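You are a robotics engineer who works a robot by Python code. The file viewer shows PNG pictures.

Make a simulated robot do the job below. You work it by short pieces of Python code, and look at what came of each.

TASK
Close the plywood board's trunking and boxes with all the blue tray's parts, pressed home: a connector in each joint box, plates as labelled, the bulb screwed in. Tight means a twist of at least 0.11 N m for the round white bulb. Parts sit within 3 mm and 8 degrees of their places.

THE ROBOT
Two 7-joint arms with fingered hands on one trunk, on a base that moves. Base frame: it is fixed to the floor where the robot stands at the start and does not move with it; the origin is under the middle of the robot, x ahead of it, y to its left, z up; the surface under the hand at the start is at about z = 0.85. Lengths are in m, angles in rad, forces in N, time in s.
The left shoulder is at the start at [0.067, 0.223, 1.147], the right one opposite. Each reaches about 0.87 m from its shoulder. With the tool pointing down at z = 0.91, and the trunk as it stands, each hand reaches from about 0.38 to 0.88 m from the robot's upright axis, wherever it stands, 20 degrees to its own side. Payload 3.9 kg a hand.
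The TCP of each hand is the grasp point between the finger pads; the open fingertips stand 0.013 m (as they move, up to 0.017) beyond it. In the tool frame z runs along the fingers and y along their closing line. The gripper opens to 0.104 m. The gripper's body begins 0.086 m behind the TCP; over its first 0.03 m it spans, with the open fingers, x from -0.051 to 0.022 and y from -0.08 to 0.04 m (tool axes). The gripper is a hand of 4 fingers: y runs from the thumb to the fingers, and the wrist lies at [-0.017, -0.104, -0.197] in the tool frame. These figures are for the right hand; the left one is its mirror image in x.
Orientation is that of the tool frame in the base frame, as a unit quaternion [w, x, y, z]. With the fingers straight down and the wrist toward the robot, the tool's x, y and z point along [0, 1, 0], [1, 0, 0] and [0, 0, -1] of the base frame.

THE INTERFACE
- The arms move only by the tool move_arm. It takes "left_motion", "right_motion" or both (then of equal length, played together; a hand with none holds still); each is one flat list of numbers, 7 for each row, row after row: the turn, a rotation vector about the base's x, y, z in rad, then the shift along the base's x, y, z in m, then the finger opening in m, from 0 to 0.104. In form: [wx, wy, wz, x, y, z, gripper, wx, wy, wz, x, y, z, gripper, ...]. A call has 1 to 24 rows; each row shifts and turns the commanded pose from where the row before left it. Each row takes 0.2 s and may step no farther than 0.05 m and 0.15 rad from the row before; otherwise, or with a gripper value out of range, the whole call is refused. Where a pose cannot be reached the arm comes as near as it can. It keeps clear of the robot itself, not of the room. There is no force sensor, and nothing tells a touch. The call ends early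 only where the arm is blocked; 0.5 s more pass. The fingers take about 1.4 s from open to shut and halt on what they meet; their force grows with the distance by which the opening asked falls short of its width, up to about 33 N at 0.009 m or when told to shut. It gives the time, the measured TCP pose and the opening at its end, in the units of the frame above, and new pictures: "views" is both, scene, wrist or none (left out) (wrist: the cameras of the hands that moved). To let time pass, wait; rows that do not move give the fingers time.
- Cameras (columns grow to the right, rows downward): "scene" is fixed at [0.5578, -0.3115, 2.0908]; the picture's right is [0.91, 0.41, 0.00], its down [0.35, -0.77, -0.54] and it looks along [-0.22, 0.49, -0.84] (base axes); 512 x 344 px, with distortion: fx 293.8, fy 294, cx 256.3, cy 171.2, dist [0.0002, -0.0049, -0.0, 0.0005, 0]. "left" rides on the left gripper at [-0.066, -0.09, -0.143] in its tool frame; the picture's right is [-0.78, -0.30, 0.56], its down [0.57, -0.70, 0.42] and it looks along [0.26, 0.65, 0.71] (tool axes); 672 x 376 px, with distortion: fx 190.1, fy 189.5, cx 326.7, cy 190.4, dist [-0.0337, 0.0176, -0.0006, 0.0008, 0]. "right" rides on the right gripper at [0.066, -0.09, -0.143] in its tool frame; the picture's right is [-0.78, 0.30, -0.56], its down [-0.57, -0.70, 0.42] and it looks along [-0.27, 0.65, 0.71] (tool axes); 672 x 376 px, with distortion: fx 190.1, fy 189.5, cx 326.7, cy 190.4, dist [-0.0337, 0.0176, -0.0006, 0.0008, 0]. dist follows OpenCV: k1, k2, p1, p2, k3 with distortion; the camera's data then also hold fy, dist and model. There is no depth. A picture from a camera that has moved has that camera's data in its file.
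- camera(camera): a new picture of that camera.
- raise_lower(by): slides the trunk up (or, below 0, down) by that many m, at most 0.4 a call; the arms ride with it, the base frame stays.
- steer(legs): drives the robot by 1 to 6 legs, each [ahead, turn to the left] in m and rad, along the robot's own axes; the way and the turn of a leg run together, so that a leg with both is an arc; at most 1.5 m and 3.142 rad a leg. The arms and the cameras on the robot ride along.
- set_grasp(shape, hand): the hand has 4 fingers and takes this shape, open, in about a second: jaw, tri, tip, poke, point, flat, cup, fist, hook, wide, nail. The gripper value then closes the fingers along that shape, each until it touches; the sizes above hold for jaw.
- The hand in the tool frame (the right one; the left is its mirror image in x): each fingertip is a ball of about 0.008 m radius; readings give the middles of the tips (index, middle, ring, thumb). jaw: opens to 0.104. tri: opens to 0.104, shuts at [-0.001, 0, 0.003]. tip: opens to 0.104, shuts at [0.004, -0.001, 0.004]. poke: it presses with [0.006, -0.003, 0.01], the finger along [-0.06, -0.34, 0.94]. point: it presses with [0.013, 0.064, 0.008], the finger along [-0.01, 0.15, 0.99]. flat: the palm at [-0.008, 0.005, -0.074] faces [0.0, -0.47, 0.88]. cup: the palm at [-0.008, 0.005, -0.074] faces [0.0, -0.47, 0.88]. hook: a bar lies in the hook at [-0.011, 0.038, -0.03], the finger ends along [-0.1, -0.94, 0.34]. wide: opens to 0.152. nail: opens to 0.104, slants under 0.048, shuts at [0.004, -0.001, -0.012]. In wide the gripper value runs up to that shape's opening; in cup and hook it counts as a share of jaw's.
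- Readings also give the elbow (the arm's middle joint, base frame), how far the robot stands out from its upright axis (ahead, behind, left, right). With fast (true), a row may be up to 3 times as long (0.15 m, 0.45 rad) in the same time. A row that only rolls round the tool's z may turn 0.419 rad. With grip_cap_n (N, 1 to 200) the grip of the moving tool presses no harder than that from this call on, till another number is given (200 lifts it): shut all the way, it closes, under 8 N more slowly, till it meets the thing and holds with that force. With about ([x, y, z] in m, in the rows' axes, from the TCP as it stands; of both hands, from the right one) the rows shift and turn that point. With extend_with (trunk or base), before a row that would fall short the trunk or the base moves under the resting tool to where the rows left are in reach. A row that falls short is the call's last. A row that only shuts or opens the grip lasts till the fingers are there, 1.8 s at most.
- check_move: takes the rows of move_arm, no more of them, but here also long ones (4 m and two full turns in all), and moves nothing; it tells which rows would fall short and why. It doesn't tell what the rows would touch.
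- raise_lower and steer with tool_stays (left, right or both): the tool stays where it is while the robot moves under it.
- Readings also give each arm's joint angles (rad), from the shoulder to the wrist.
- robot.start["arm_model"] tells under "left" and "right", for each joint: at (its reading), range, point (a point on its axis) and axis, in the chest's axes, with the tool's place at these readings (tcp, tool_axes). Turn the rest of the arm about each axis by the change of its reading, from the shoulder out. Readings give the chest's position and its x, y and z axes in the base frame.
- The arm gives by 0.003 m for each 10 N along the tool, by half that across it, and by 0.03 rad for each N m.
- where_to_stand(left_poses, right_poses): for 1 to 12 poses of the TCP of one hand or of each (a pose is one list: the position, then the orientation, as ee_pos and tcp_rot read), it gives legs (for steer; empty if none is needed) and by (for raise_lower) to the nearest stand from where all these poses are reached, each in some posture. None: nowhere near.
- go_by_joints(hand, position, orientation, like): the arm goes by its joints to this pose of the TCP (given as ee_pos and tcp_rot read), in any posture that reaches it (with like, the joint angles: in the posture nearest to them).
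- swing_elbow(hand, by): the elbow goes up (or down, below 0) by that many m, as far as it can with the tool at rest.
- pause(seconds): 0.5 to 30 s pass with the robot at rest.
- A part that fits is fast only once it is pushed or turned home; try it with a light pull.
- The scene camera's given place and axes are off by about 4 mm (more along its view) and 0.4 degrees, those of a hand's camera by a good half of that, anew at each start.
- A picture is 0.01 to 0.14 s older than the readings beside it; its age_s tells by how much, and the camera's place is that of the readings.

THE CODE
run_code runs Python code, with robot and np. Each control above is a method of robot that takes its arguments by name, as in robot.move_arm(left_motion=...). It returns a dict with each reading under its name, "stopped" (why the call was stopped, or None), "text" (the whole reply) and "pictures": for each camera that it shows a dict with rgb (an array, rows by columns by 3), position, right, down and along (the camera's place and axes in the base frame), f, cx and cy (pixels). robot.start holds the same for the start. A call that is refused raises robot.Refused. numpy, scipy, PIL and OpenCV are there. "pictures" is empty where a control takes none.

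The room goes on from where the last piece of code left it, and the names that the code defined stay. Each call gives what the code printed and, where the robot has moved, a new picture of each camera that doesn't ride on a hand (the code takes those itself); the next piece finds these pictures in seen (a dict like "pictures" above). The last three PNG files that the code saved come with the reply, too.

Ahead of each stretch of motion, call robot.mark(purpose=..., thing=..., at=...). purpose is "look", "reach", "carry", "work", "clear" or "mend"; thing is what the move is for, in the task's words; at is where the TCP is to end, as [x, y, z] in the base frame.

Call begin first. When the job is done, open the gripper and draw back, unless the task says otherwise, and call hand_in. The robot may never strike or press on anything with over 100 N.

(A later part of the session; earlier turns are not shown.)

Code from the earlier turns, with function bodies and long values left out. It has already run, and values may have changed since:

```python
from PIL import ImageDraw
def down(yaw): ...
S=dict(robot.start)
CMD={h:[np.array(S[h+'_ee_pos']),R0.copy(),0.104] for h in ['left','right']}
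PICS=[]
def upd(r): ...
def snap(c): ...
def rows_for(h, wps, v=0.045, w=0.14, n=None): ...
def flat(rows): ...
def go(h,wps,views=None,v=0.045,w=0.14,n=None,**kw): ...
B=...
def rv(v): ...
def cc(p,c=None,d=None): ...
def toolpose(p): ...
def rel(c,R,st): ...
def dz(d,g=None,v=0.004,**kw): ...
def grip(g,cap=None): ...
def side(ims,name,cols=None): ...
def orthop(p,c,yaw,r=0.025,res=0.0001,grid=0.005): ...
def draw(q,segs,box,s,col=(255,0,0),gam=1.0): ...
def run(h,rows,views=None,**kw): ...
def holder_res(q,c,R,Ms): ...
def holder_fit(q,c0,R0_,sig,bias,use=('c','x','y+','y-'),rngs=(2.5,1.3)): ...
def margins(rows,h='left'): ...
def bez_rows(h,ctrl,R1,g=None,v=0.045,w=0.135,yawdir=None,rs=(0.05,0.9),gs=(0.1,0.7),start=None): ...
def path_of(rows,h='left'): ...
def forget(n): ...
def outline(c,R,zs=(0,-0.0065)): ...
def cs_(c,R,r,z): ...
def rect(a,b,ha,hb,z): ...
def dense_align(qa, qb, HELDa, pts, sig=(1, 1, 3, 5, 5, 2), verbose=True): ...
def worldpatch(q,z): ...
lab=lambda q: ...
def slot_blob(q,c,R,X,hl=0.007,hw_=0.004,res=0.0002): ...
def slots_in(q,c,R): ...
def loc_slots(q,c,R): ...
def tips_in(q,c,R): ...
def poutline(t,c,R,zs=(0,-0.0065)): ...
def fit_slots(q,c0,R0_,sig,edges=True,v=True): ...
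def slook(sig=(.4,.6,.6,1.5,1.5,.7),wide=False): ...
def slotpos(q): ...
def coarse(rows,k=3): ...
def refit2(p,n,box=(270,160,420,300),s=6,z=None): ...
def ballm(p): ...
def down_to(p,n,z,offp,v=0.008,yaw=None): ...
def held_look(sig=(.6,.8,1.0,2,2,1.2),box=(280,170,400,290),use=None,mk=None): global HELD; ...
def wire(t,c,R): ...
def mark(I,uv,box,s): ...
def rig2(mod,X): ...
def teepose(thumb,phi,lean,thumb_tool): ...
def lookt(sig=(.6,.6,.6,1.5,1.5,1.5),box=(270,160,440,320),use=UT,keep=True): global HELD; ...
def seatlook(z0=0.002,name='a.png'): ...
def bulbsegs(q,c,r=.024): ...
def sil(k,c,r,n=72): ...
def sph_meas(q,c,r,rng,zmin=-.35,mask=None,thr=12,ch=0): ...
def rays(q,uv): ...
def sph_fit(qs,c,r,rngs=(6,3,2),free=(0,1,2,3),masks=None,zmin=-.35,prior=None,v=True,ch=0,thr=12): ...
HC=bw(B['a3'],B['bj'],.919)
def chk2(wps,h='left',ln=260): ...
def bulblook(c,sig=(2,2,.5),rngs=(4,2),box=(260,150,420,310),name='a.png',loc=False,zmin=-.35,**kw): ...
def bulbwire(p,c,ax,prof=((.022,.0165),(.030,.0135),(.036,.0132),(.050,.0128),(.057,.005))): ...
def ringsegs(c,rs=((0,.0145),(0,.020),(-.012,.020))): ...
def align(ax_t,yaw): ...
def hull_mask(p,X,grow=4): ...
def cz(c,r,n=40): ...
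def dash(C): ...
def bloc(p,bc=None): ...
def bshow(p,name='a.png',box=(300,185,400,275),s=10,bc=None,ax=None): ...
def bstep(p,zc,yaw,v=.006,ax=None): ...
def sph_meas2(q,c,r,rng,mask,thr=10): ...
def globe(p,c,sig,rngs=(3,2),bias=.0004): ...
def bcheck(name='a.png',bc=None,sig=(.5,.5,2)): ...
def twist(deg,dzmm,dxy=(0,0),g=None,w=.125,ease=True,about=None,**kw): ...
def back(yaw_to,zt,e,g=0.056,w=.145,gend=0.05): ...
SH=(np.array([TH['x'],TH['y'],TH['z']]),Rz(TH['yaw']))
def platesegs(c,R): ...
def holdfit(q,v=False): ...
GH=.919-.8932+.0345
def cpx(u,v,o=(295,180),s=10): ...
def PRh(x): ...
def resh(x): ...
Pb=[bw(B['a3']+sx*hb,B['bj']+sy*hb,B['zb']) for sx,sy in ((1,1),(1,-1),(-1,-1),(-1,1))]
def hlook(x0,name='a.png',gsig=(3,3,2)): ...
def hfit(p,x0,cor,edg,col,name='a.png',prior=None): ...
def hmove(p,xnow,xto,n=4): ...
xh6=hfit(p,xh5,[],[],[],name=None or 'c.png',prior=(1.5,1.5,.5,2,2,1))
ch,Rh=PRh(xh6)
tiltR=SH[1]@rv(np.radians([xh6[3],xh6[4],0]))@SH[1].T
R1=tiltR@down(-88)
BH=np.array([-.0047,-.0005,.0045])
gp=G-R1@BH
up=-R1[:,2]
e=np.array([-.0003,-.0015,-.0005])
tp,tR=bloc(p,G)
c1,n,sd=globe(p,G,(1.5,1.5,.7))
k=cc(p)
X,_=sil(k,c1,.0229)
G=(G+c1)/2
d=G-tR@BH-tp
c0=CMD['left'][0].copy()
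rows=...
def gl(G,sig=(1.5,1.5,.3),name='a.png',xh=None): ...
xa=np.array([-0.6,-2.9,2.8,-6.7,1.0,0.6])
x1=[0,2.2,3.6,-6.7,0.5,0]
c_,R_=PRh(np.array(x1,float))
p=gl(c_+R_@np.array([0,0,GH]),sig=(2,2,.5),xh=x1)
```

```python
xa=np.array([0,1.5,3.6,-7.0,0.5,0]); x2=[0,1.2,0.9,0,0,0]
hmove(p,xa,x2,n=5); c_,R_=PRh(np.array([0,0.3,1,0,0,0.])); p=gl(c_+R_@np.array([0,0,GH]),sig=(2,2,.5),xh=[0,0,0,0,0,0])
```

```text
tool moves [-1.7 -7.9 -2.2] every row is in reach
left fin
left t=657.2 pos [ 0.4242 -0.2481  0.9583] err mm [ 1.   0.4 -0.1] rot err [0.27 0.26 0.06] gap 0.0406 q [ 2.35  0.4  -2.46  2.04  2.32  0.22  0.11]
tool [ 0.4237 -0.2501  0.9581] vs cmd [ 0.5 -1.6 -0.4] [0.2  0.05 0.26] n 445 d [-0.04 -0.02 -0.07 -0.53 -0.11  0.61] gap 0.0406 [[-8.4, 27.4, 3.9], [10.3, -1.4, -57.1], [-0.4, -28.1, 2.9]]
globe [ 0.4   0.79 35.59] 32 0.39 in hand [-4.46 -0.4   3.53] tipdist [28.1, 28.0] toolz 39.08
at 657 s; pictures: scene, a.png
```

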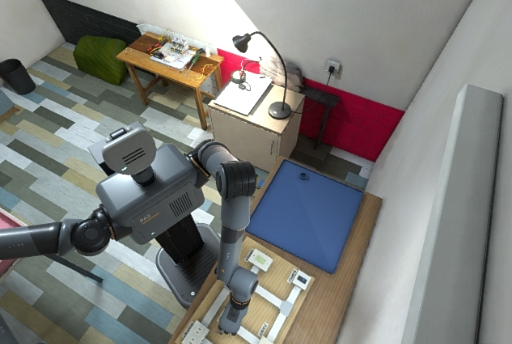

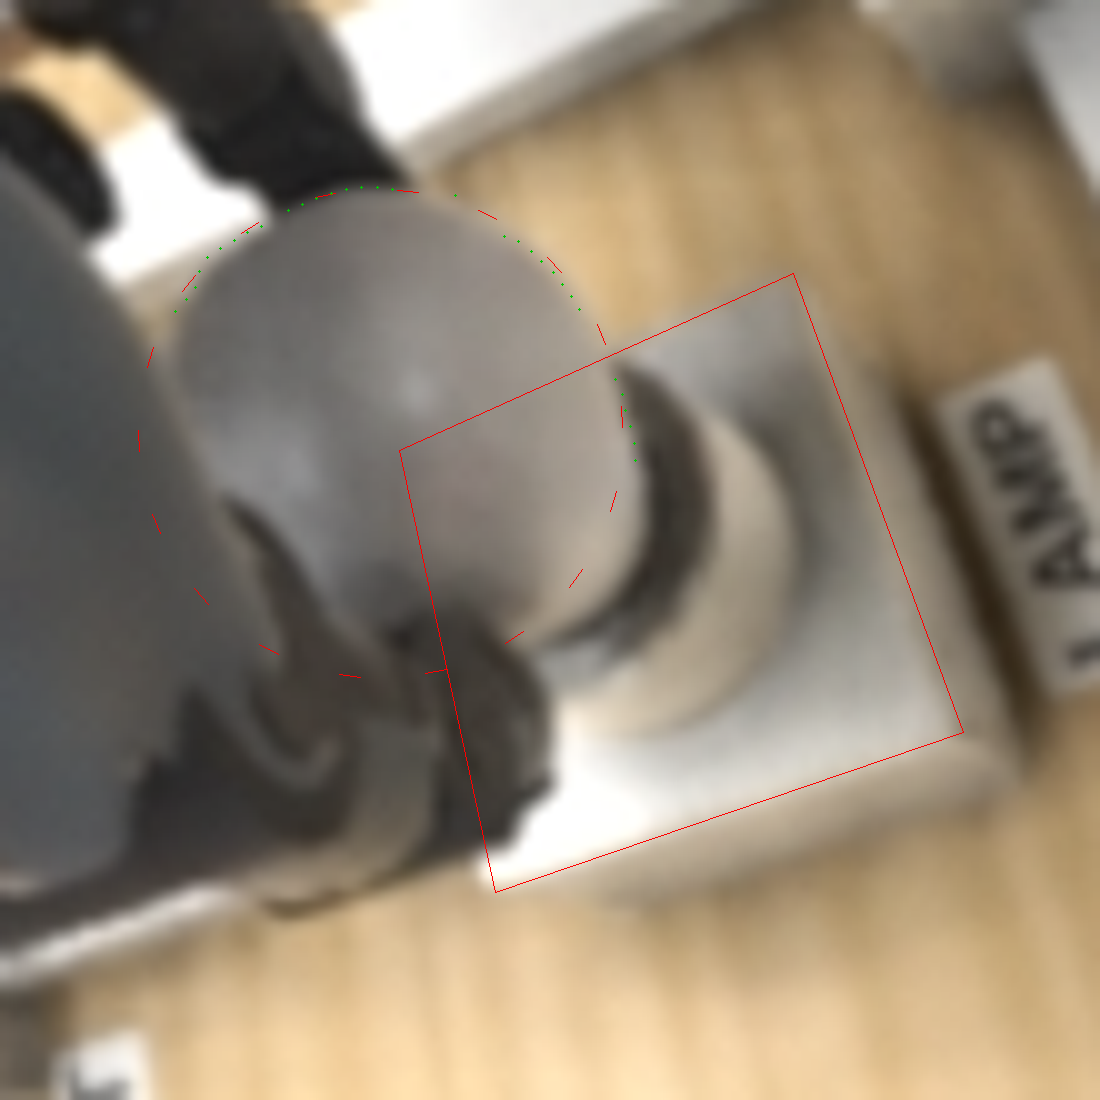

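```python
robot.mark(purpose='work',thing='lamp holder',at=[float(x) for x in CMD['left'][0]+[0,0,-.002]])
G0=np.array([HC[0],HC[1],.919+.0345])
go('left',[(CMD['left'][0]+np.array([-.3,-.7,-4.5])*1e-3,None,None)],n=3); p=gl(G0,sig=(.3,.3,2),xh=[0]*6,name='b.png')
dz(-2.5,v=.0013); p=gl(G0,sig=(.3,.3,2),xh=[0]*6)
```

```text
left t=658.0 pos [ 0.423  -0.2505  0.9561] err mm [ 0.1 -1.3  2.2] rot err [0.15 0.26 0.06] gap 0.0402 q [ 2.34  0.39 -2.46  2.04  2.33  0.22  0.11]
tool [ 0.423  -0.2507  0.9559] vs cmd [ 0.  -1.6  2. ] [ 0.15 -0.01  0.25] n 449 d [-0.05 -0.01 -0.07 -0.63  0.34  0.9 ] gap 0.0402 [[-8.4, 27.4, 3.9], [10.3, -1.4, -57.1], [-0.4, -28.1, 2.9]]
globe [-0.07  0.04 33.65] 33 0.39 in hand [-4.2  -0.29  3.28] tipdist [28.0, 28.1] toolz 36.89
left t=658.6 pos [ 0.4231 -0.2506  0.9547] err mm [ 0.2 -1.4  3.3] rot err [0.15 0.26 0.06] gap 0.0405 q [ 2.34  0.39 -2.46  2.04  2.33  0.23  0.11]
tool [ 0.423  -0.2509  0.9554] vs cmd [ 0.1 -1.8  4. ] [0.09 0.01 0.22] n 445 d [-0.03 -0.05 -0.09 -1.44 -2.29  0.73] gap 0.0405 [[-8.4, 27.4, 3.9], [10.3, -1.4, -57.1], [-0.3, -29.2, 2.7]]
globe [-1.000e-02  4.000e-02  3.366e+01] 28 0.29 in hand [-4.19 -0.49  2.8 ] tipdist [28.2, 29.0] toolz 36.43
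at 659 s; pictures: scene, b.png, a.png
```

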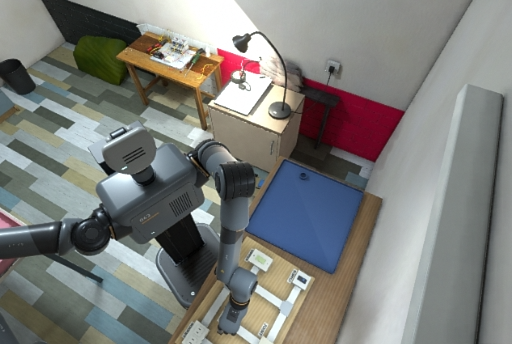

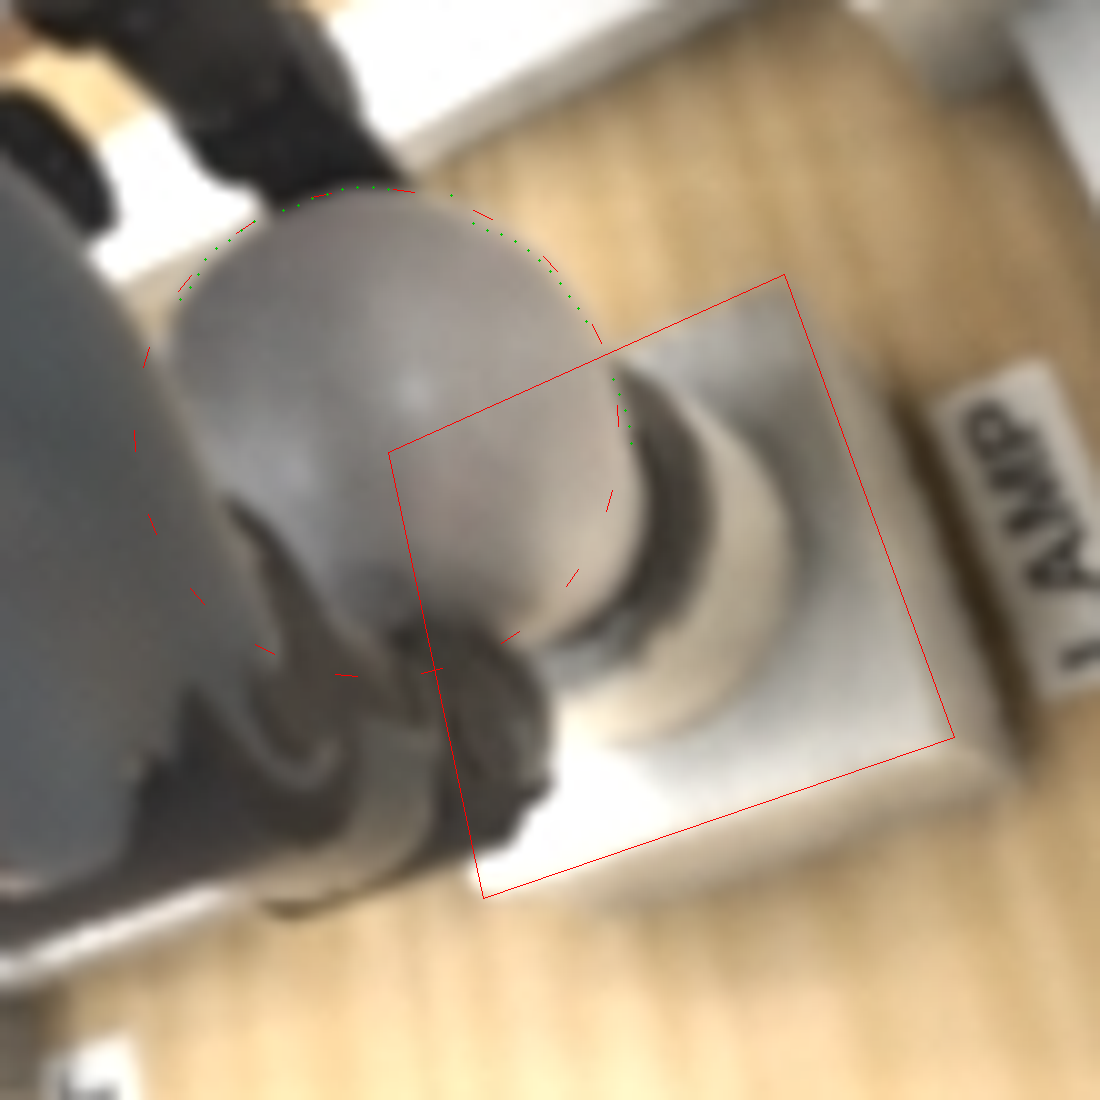

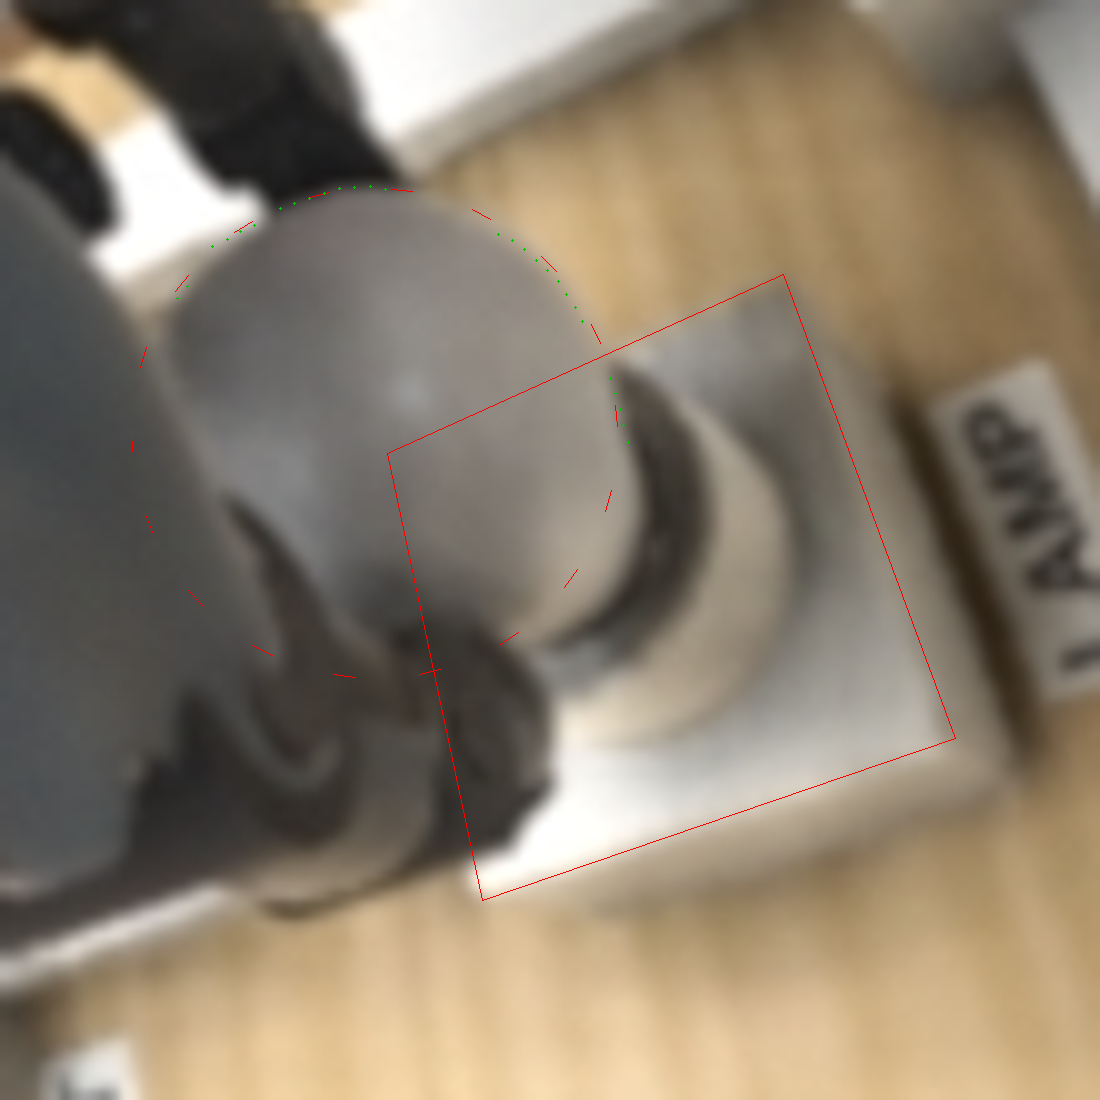

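```python
ids=[336,342,346,350,354,358,p['id']-2,p['id']-1,p['id']]; print(ids)
side([orthop(PICS[i],SH[0],B['yaw'],r=.042,res=.00019) for i in ids],'a.png',3)
```

```text
[336, 342, 346, 350, 354, 358, 374, 375, 376]
at 659 s; pictures: a.png
```

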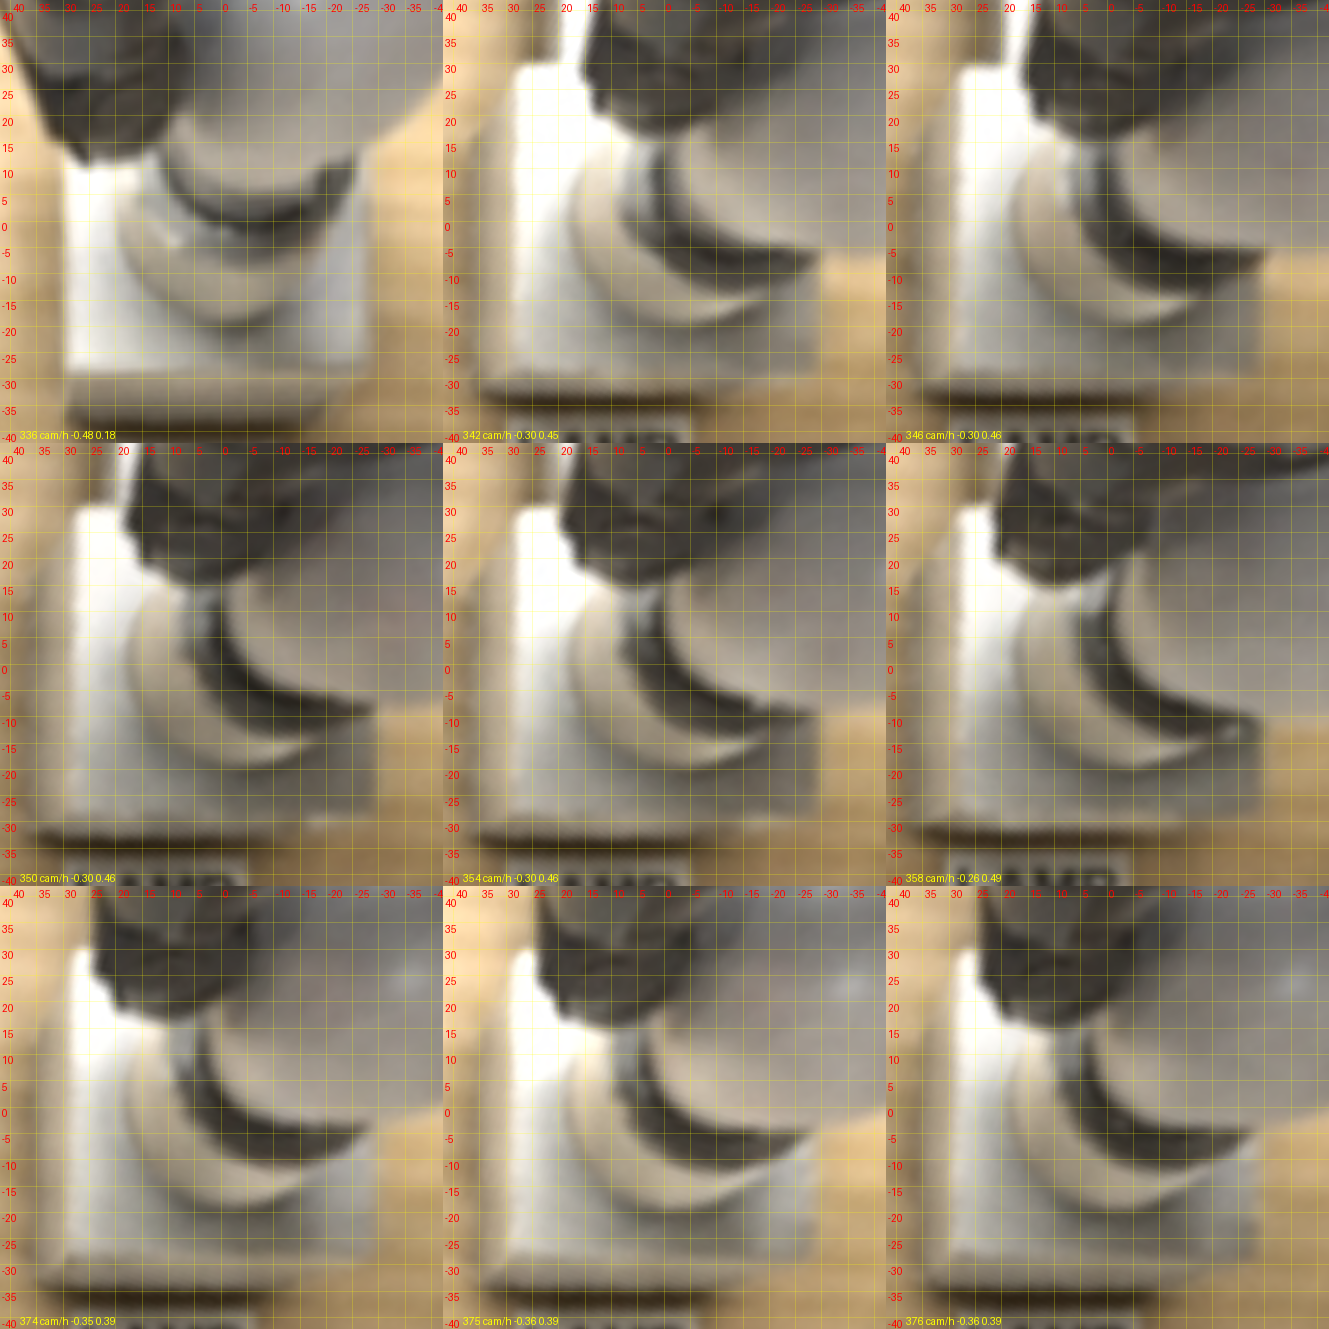

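```python
robot.mark(purpose='work',thing='bulb',at=[float(x) for x in CMD['left'][0]])
tp,tR=toolpose(p); rows=twist(-10,0,w=.06,about=np.array([HC[0],HC[1],tp[2]])-tp); print(robot.check_move(left_motion=flat(rows))['text'][:40])
run('left',rows); p=gl(G0,sig=(1.5,1.5,.4),xh=[0]*6)
```

```text
every row is in reach
left fingertips at
left t=659.6 pos [ 0.4234 -0.2506  0.9527] err mm [ 0.6 -0.7  1.3] rot err [ 0.69 -0.1   0.31] gap 0.0395 q [ 2.17  0.58 -2.34  2.01  2.03  0.05  0.07]
tool [ 0.4226 -0.252   0.9514] vs cmd [-0.2 -2.2  0. ] [ 0.63 -0.22  0.47] n 465 d [-0.09 -0.09 -0.11 -0.76 -0.46  1.71] gap 0.0395 [[-9.7, 26.2, 3.2], [10.3, -1.4, -57.1], [-0.6, -28.1, 2.6]]
globe [-0.14  0.48 34.47] 23 0.55 in hand [-4.19 -1.42 -1.98] tipdist [28.6, 27.3] toolz 32.44
at 660 s; pictures: scene, a.png
```

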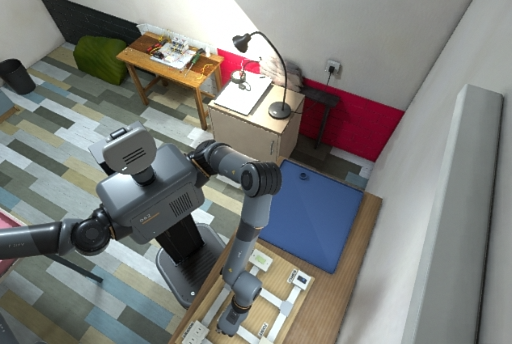

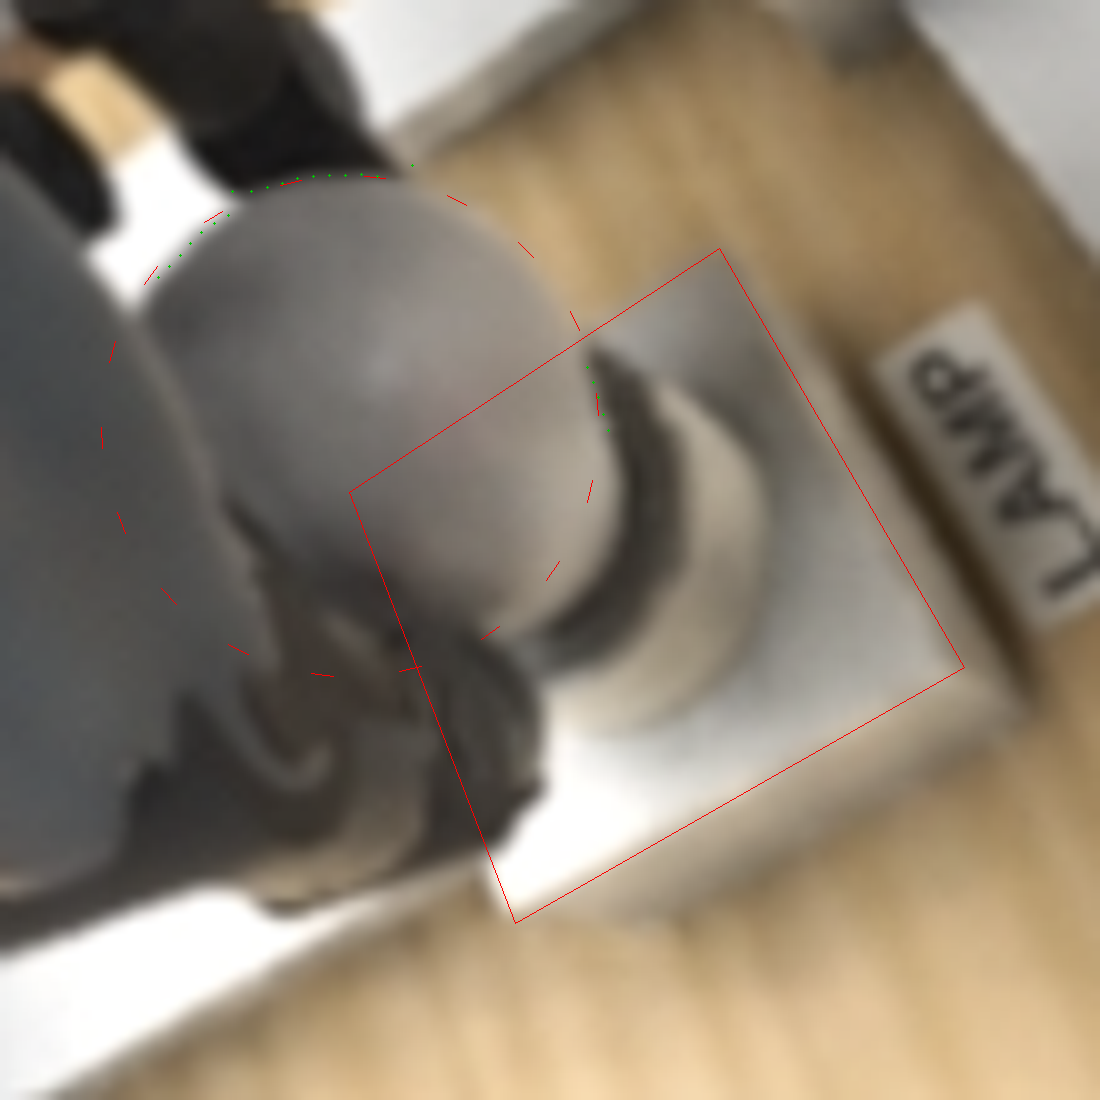

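```python
for q in (PICS[375],PICS[376],p,PICS[358],PICS[359],PICS[354]):
    c1,n,sd=globe(q,G0,(.3,.3,2)); print(q['id'],((c1-HC)*1e3).round(2),n,round(sd,2),*rel(*holdfit(q),SH))
side([orthop(PICS[i],SH[0],B['yaw'],r=.042,res=.00015) for i in (342,354,376,p['id'])],'a.png',2)
```

```text
375 [-0.07  0.04 33.65] 33 0.39 [0.47 0.16 0.76] [ 0.37  0.1  -1.21]
376 [-1.000e-02  4.000e-02  3.366e+01] 28 0.29 [0.56 0.18 0.73] [-0.05 -0.59 -1.57]
377 [1.000e-02 2.000e-02 3.391e+01] 22 0.31 [ 0.5  -0.01  2.17] [ 0.1  -0.66 -1.89]
358 [-9.000e-02 -2.000e-02  3.497e+01] 25 0.43 [-1.41 -0.43  0.62] [ 0.13 -1.31 -1.3 ]
359 [ 0.39  0.06 33.62] 25 0.29 [-1.33 -0.27  0.61] [-0.66 -0.18 -1.8 ]
354 [-6.800e-01 -2.000e-02  3.418e+01] 24 0.17 [0.76 0.08 2.02] [ 0.32 -0.87 -1.78]
at 660 s; pictures: a.png
```

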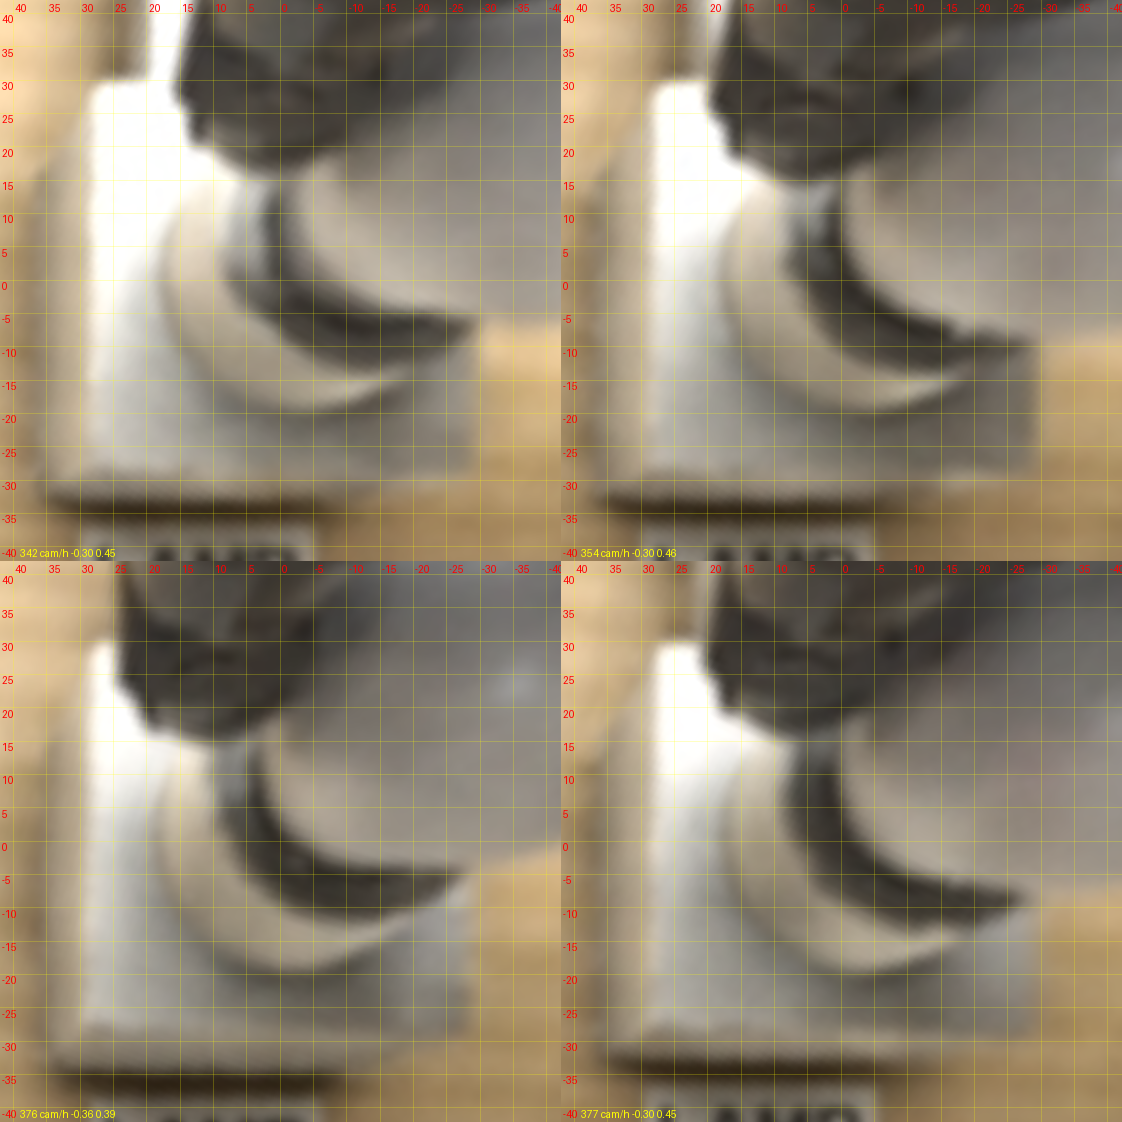

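```python
robot.mark(purpose='work',thing='lamp holder',at=[float(x) for x in CMD['left'][0]+[0,0,.006]])
grip(0.047,1.5)
go('left',[(CMD['left'][0]+np.array([0,.0008,.0035]),None,None)],n=1); grip(0.03,1.5); upd(robot.pause(seconds=0.6))
p=gl(G0,sig=(.3,.3,2),xh=[0]*6,name='b.png')
```

```text
left t=660.9 pos [ 0.4233 -0.251   0.9524] err mm [ 0.5 -1.1  1. ] rot err [ 0.57 -0.09  0.19] gap 0.0454 q [ 2.17  0.58 -2.34  2.01  2.02  0.05  0.06]
left t=661.5 pos [ 0.423  -0.2485  0.9549] err mm [ 0.2  0.6 -0. ] rot err [ 0.57 -0.09  0.19] gap 0.0467 q [ 2.17  0.6  -2.33  2.02  2.02  0.04  0.06]
left t=662.5 pos [ 0.4231 -0.2503  0.955 ] err mm [ 0.3 -1.2  0.1] rot err [ 0.57 -0.09  0.19] gap 0.041 q [ 2.17  0.6  -2.33  2.02  2.01  0.04  0.07]
tool [ 0.4229 -0.2513  0.9546] vs cmd [ 0.1 -2.2 -0.3] [ 0.47 -0.16  0.28] n 466 d [-0.1  -0.1  -0.13 -1.22 -0.75  1.7 ] gap 0.041 [[-9.2, 28.0, 5.2], [10.2, -4.4, -48.3], [0.0, -29.7, 3.0]]
globe [-6.00e-02  3.00e-02  3.31e+01] 27 0.28 in hand [-4.19 -0.11  2.57] tipdist [28.7, 29.9] toolz 35.64
at 663 s; pictures: scene, b.png
```

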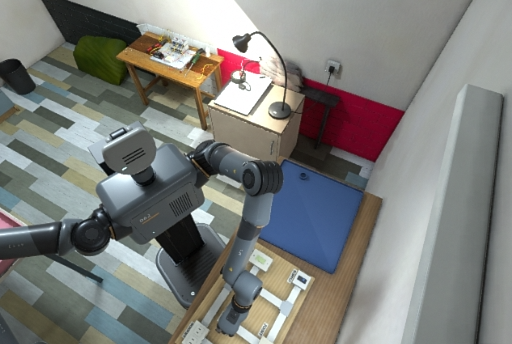

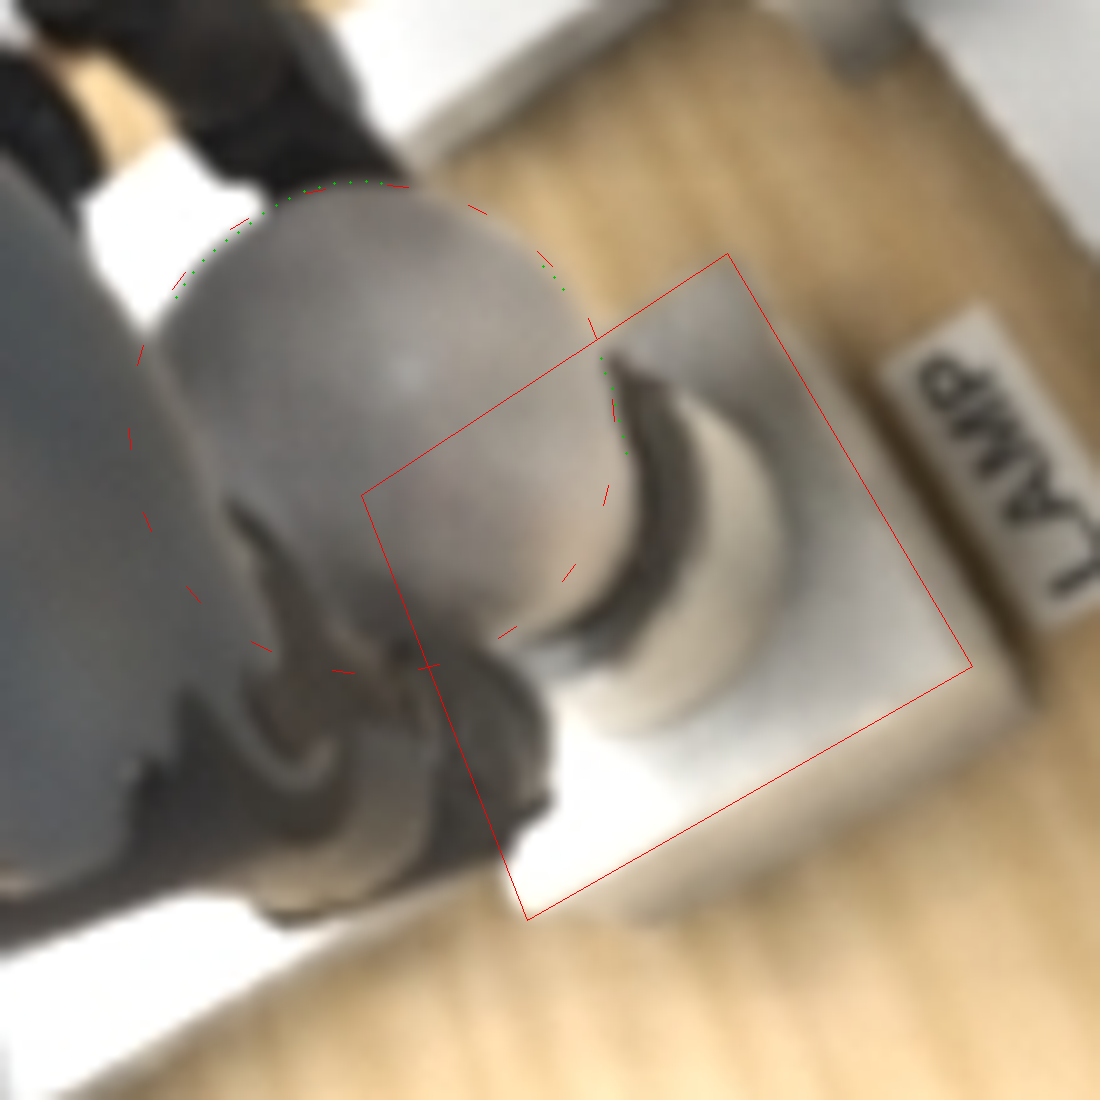

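```python
dz(5,v=.0017); p=gl(G0,sig=(.3,.3,3),xh=[0]*6)
```

```text
left t=664.0 pos [ 0.4234 -0.2499  0.959 ] err mm [ 0.6 -0.8 -0.9] rot err [ 0.57 -0.09  0.19] gap 0.0406 q [ 2.17  0.62 -2.32  2.03  2.01  0.02  0.07]
tool [ 0.423  -0.251   0.9595] vs cmd [ 0.1 -2.  -0.4] [ 0.54 -0.22  0.35] n 460 d [-0.06 -0.07 -0.08 -0.97 -0.99  0.74] gap 0.0406 [[-9.2, 28.0, 5.2], [10.2, -4.4, -48.3], [0.0, -29.7, 3.0]]
globe [-1.500e-01 -1.000e-02  3.676e+01] 30 0.46 in hand [-4.3   0.21  3.79] tipdist [28.2, 30.2] toolz 40.53
at 664 s; pictures: scene, a.png
```

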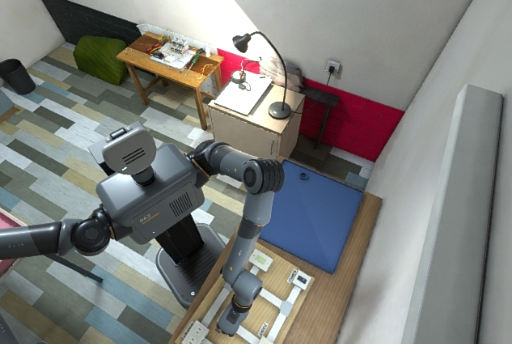

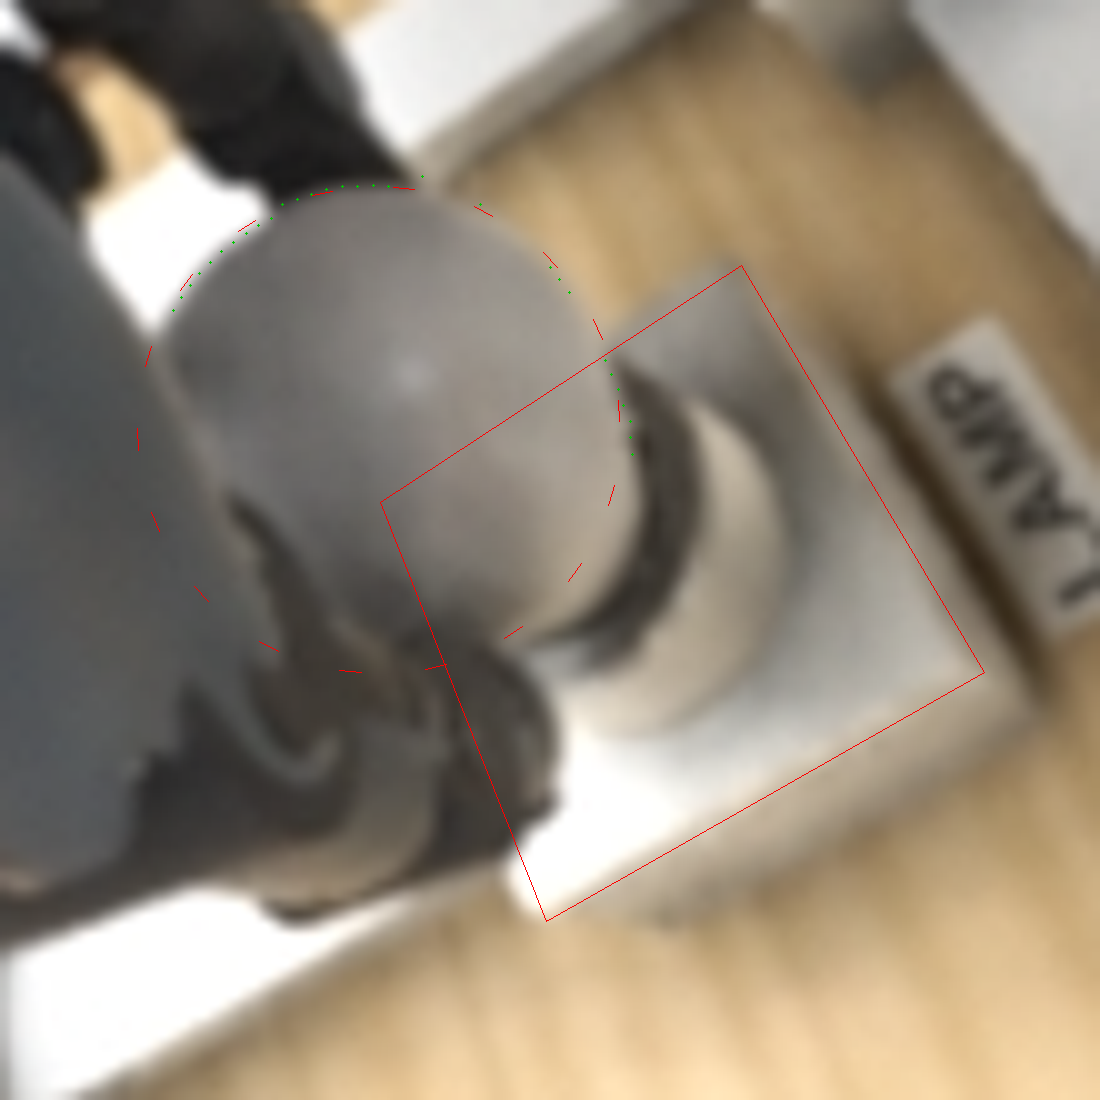

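```python
robot.mark(purpose='mend',thing='lamp holder',at=[float(HC[0]),float(HC[1]),.91])
dz(-5.5,v=.002); grip(0.062,20); p=gl(G0,sig=(.3,.3,3),xh=[0]*6,name='b.png'); ploose=p
tp,tR=toolpose(p); e=tp-CMD['left'][0]; print(e)
R1=down(-98); BH=np.array([0,.0005,.004]); top=np.array([HC[0],HC[1],1.0])-R1@BH*[1,1,0]-e*[1,1,0]
rows=rows_for('left',[(CMD['left'][0]+[0,0,.012],None,0.07),(top,R1,0.08)],v=.018)
print(robot.check_move(left_motion=flat(np.vstack([rows,[[0,0,0,0,0,-.10,.08]]])))['text'][:200])
run('left',rows); upd(robot.set_grasp(shape='jaw',hand='left')); CMD['left'][2]=0.104
p=gl(G0,sig=(.3,.3,3),xh=[0]*6); print(S['left_fingertips'])
```

```text
left t=665.1 pos [ 0.4228 -0.2487  0.9531] err mm [-0.   0.4 -1.3] rot err [ 0.57 -0.09  0.19] gap 0.0416 q [ 2.17  0.6  -2.33  2.02  2.01  0.04  0.07]
left t=666.5 pos [ 0.4227 -0.2486  0.9531] err mm [-0.1  0.5 -1.3] rot err [ 0.57 -0.09  0.19] gap 0.0601 q [ 2.17  0.6  -2.33  2.02  2.01  0.04  0.07]
tool [ 0.4229 -0.2507  0.9541] vs cmd [ 0.1 -1.6 -0.3] [ 0.48 -0.16  0.36] n 447 d [-0.06 -0.07 -0.05 -1.63 -0.31  1.67] gap 0.0601 [[-11.0, 37.8, 3.6], [11.0, -3.7, -46.3], [-0.3, -39.5, 2.6]]
globe [-0.09  0.07 34.36] 29 0.33 in hand [-4.17  0.43  0.76] tipdist [38.1, 40.2] toolz 35.1
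[ 0.00010102 -0.00159688 -0.0003355 ]
every row is in reach
left fingertips at the last pose, as now bent (base frame): [[0.404, -0.285, 0.896], [0.431, -0.247, 0.946], [0.45, -0.247, 0.954], [0.425, -0.209, 0.898]]
left t=667.6 pos [ 0.42   -0.2493  1.0012] err mm [ 1.2 -0.8  1.2] rot err [ 0.44 -0.26  0.09] gap 0.0773 q [ 2.22  0.73 -2.26  2.09  1.99 -0.06  0.1 ]
tool [ 0.4202 -0.2499  1.0004] vs cmd [ 1.4 -1.4  0.4] [ 0.26 -0.24  0.32] n 473 d [ 0.   -0.02 -0.01 -0.94 -0.53  2.21] gap 0.0924 [[-11.8, 57.7, 2.1], [10.3, 53.2, 4.0], [-0.1, -60.1, 0.7]]
globe [-0.14  0.58 34.83] 62 0.44 in hand [-1.66  0.56 46.61] tipdist [73.1, 76.1] toolz 81.44
[[-0.0118, 0.0577, 0.0021], [0.0103, 0.0532, 0.004], [0.0345, 0.0508, 0.0021], [-0.0001, -0.0601, 0.0007]]
at 669 s; pictures: scene, b.png, a.png
```

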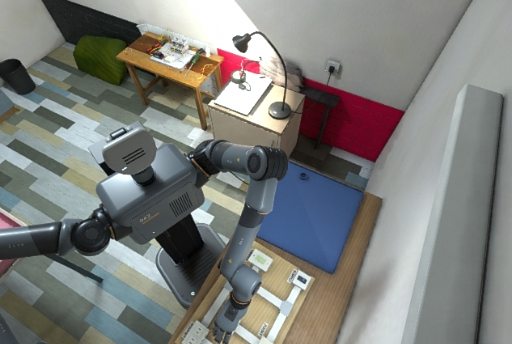

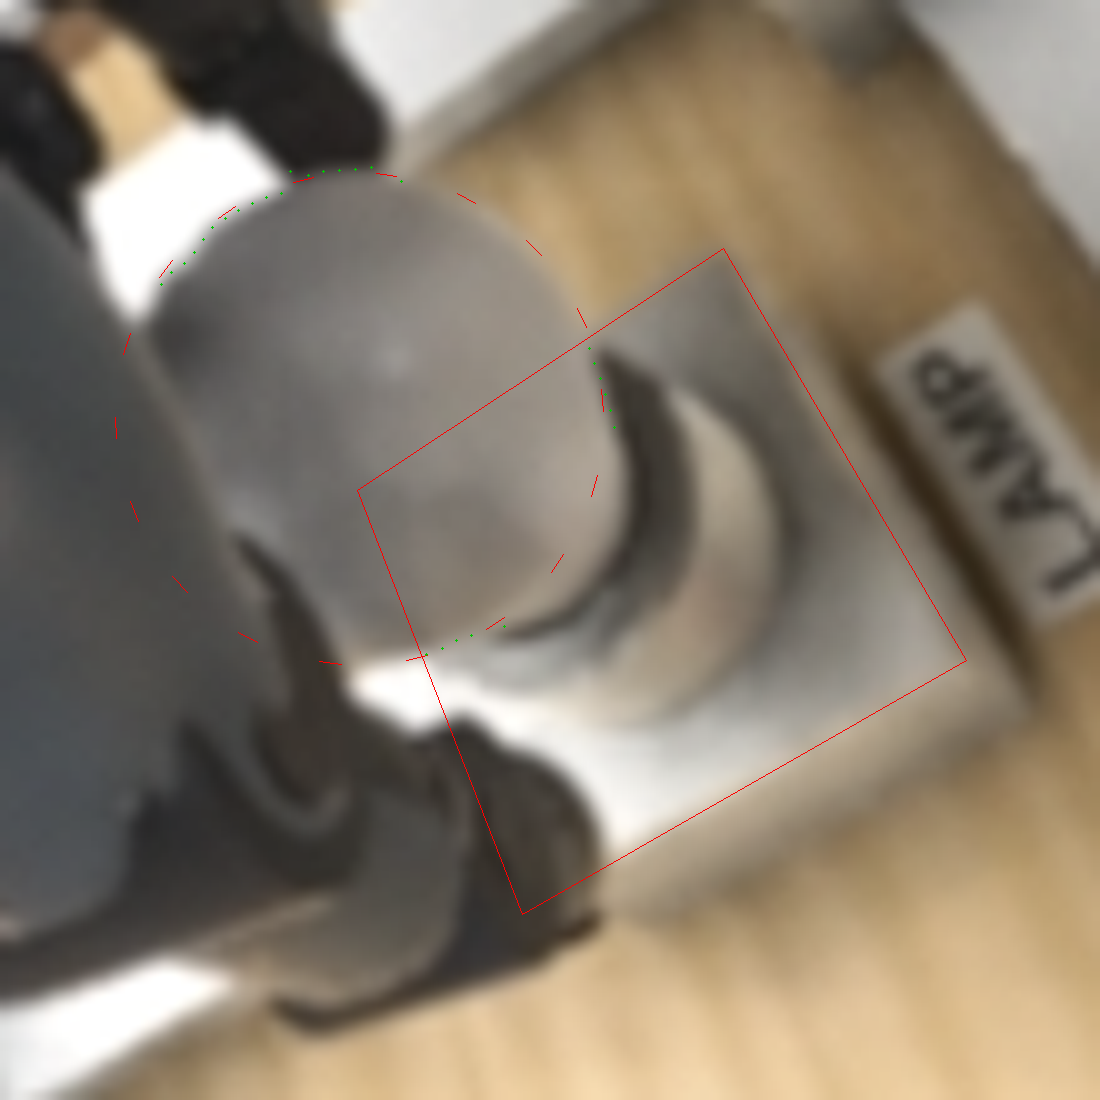

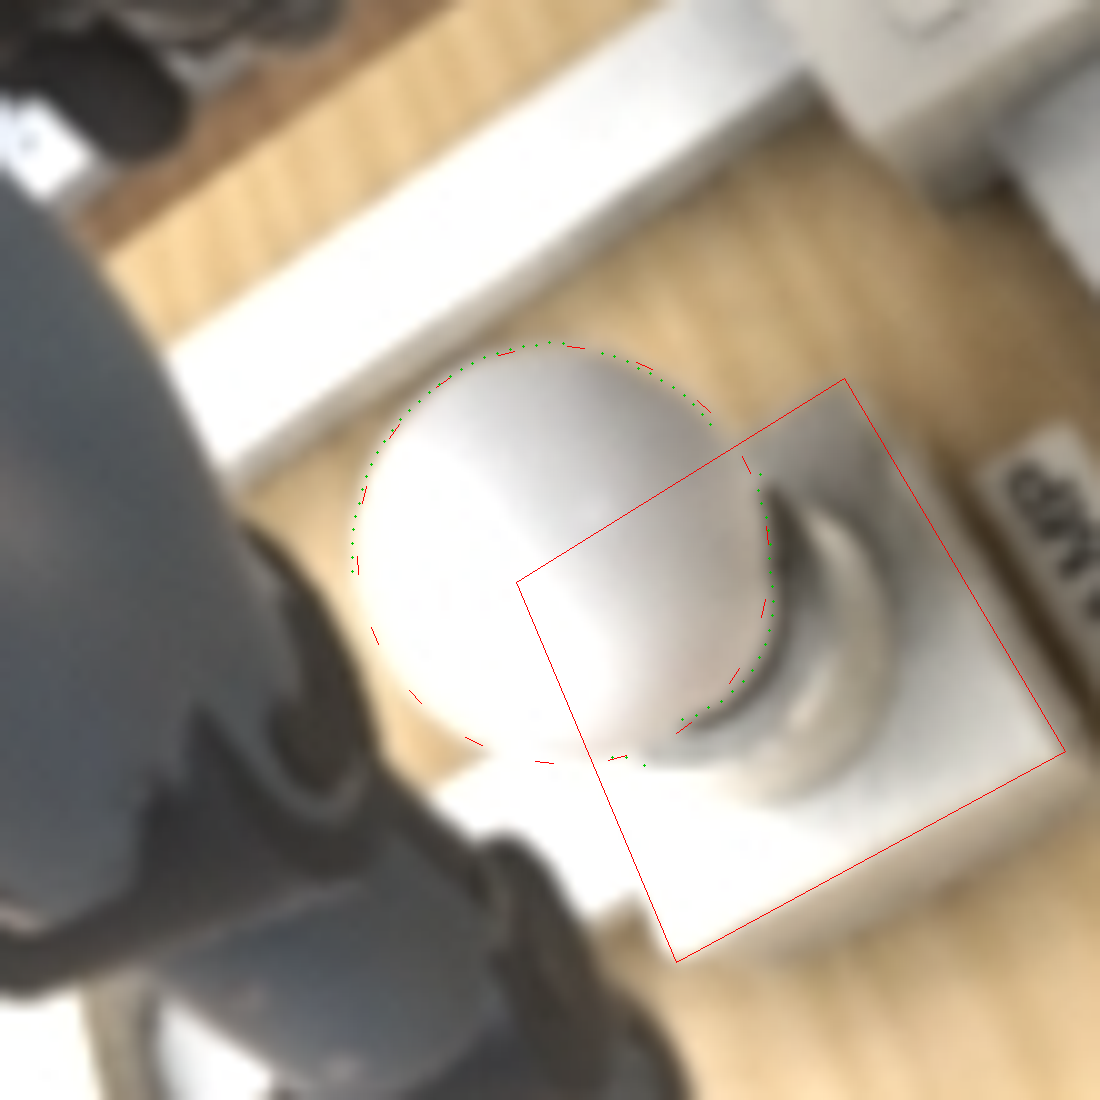

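```python
plooseT=p; tp,tR=toolpose(p); d=np.array([HC[0],HC[1],.924])-tR@np.array([0,.0005,0])-tp; c0=CMD['left'][0].copy()
rows=rows_for('left',[(c0+d*[1,1,.2],None,0.095),(c0+d*[1,1,.5],None,0.085),(c0+d*[1,1,.75],None,0.078),(c0+d*[1,1,.92],None,0.072),(c0+d,None,0.07)],n=1)
robot.mark(purpose='reach',thing='lamp holder',at=[float(HC[0]),float(HC[1]),.911]); run('left',rows)
p=snap('left'); tp,tR=bloc(p,G0); X,_=sil(cc(p),G0,.0229); draw(p,dash(X)+platesegs(*SH),(230,120,410,300),6,gam=.7).save('a.png'); print(tR.T@(G0-tp)*1e3,S['left_fingertips'])
```

```text
left t=670.9 pos [ 0.4183 -0.2492  0.9242] err mm [ 0.8 -0.5  0.6] rot err [ 0.44 -0.26  0.09] gap 0.0666 q [ 2.19  0.44 -2.42  2.    2.16  0.19  0.  ]
tool [ 0.4173 -0.2496  0.9239] vs cmd [-0.2 -1.   0.4] [ 0.23 -0.21  0.28] n 429 d [-0.04 -0.05 -0.11 -0.96 -0.25  0.04] gap 0.0666 [[-10.7, 41.6, 4.2], [10.7, 42.4, 3.9], [0.6, -38.5, 3.1]]
[  1.73580893   0.58263679 -29.58249914] [[-0.0107, 0.0416, 0.0042], [0.0107, 0.0424, 0.0039], [0.0333, 0.0427, 0.0008], [0.0006, -0.0385, 0.0031]]
at 671 s; pictures: scene, a.png
```

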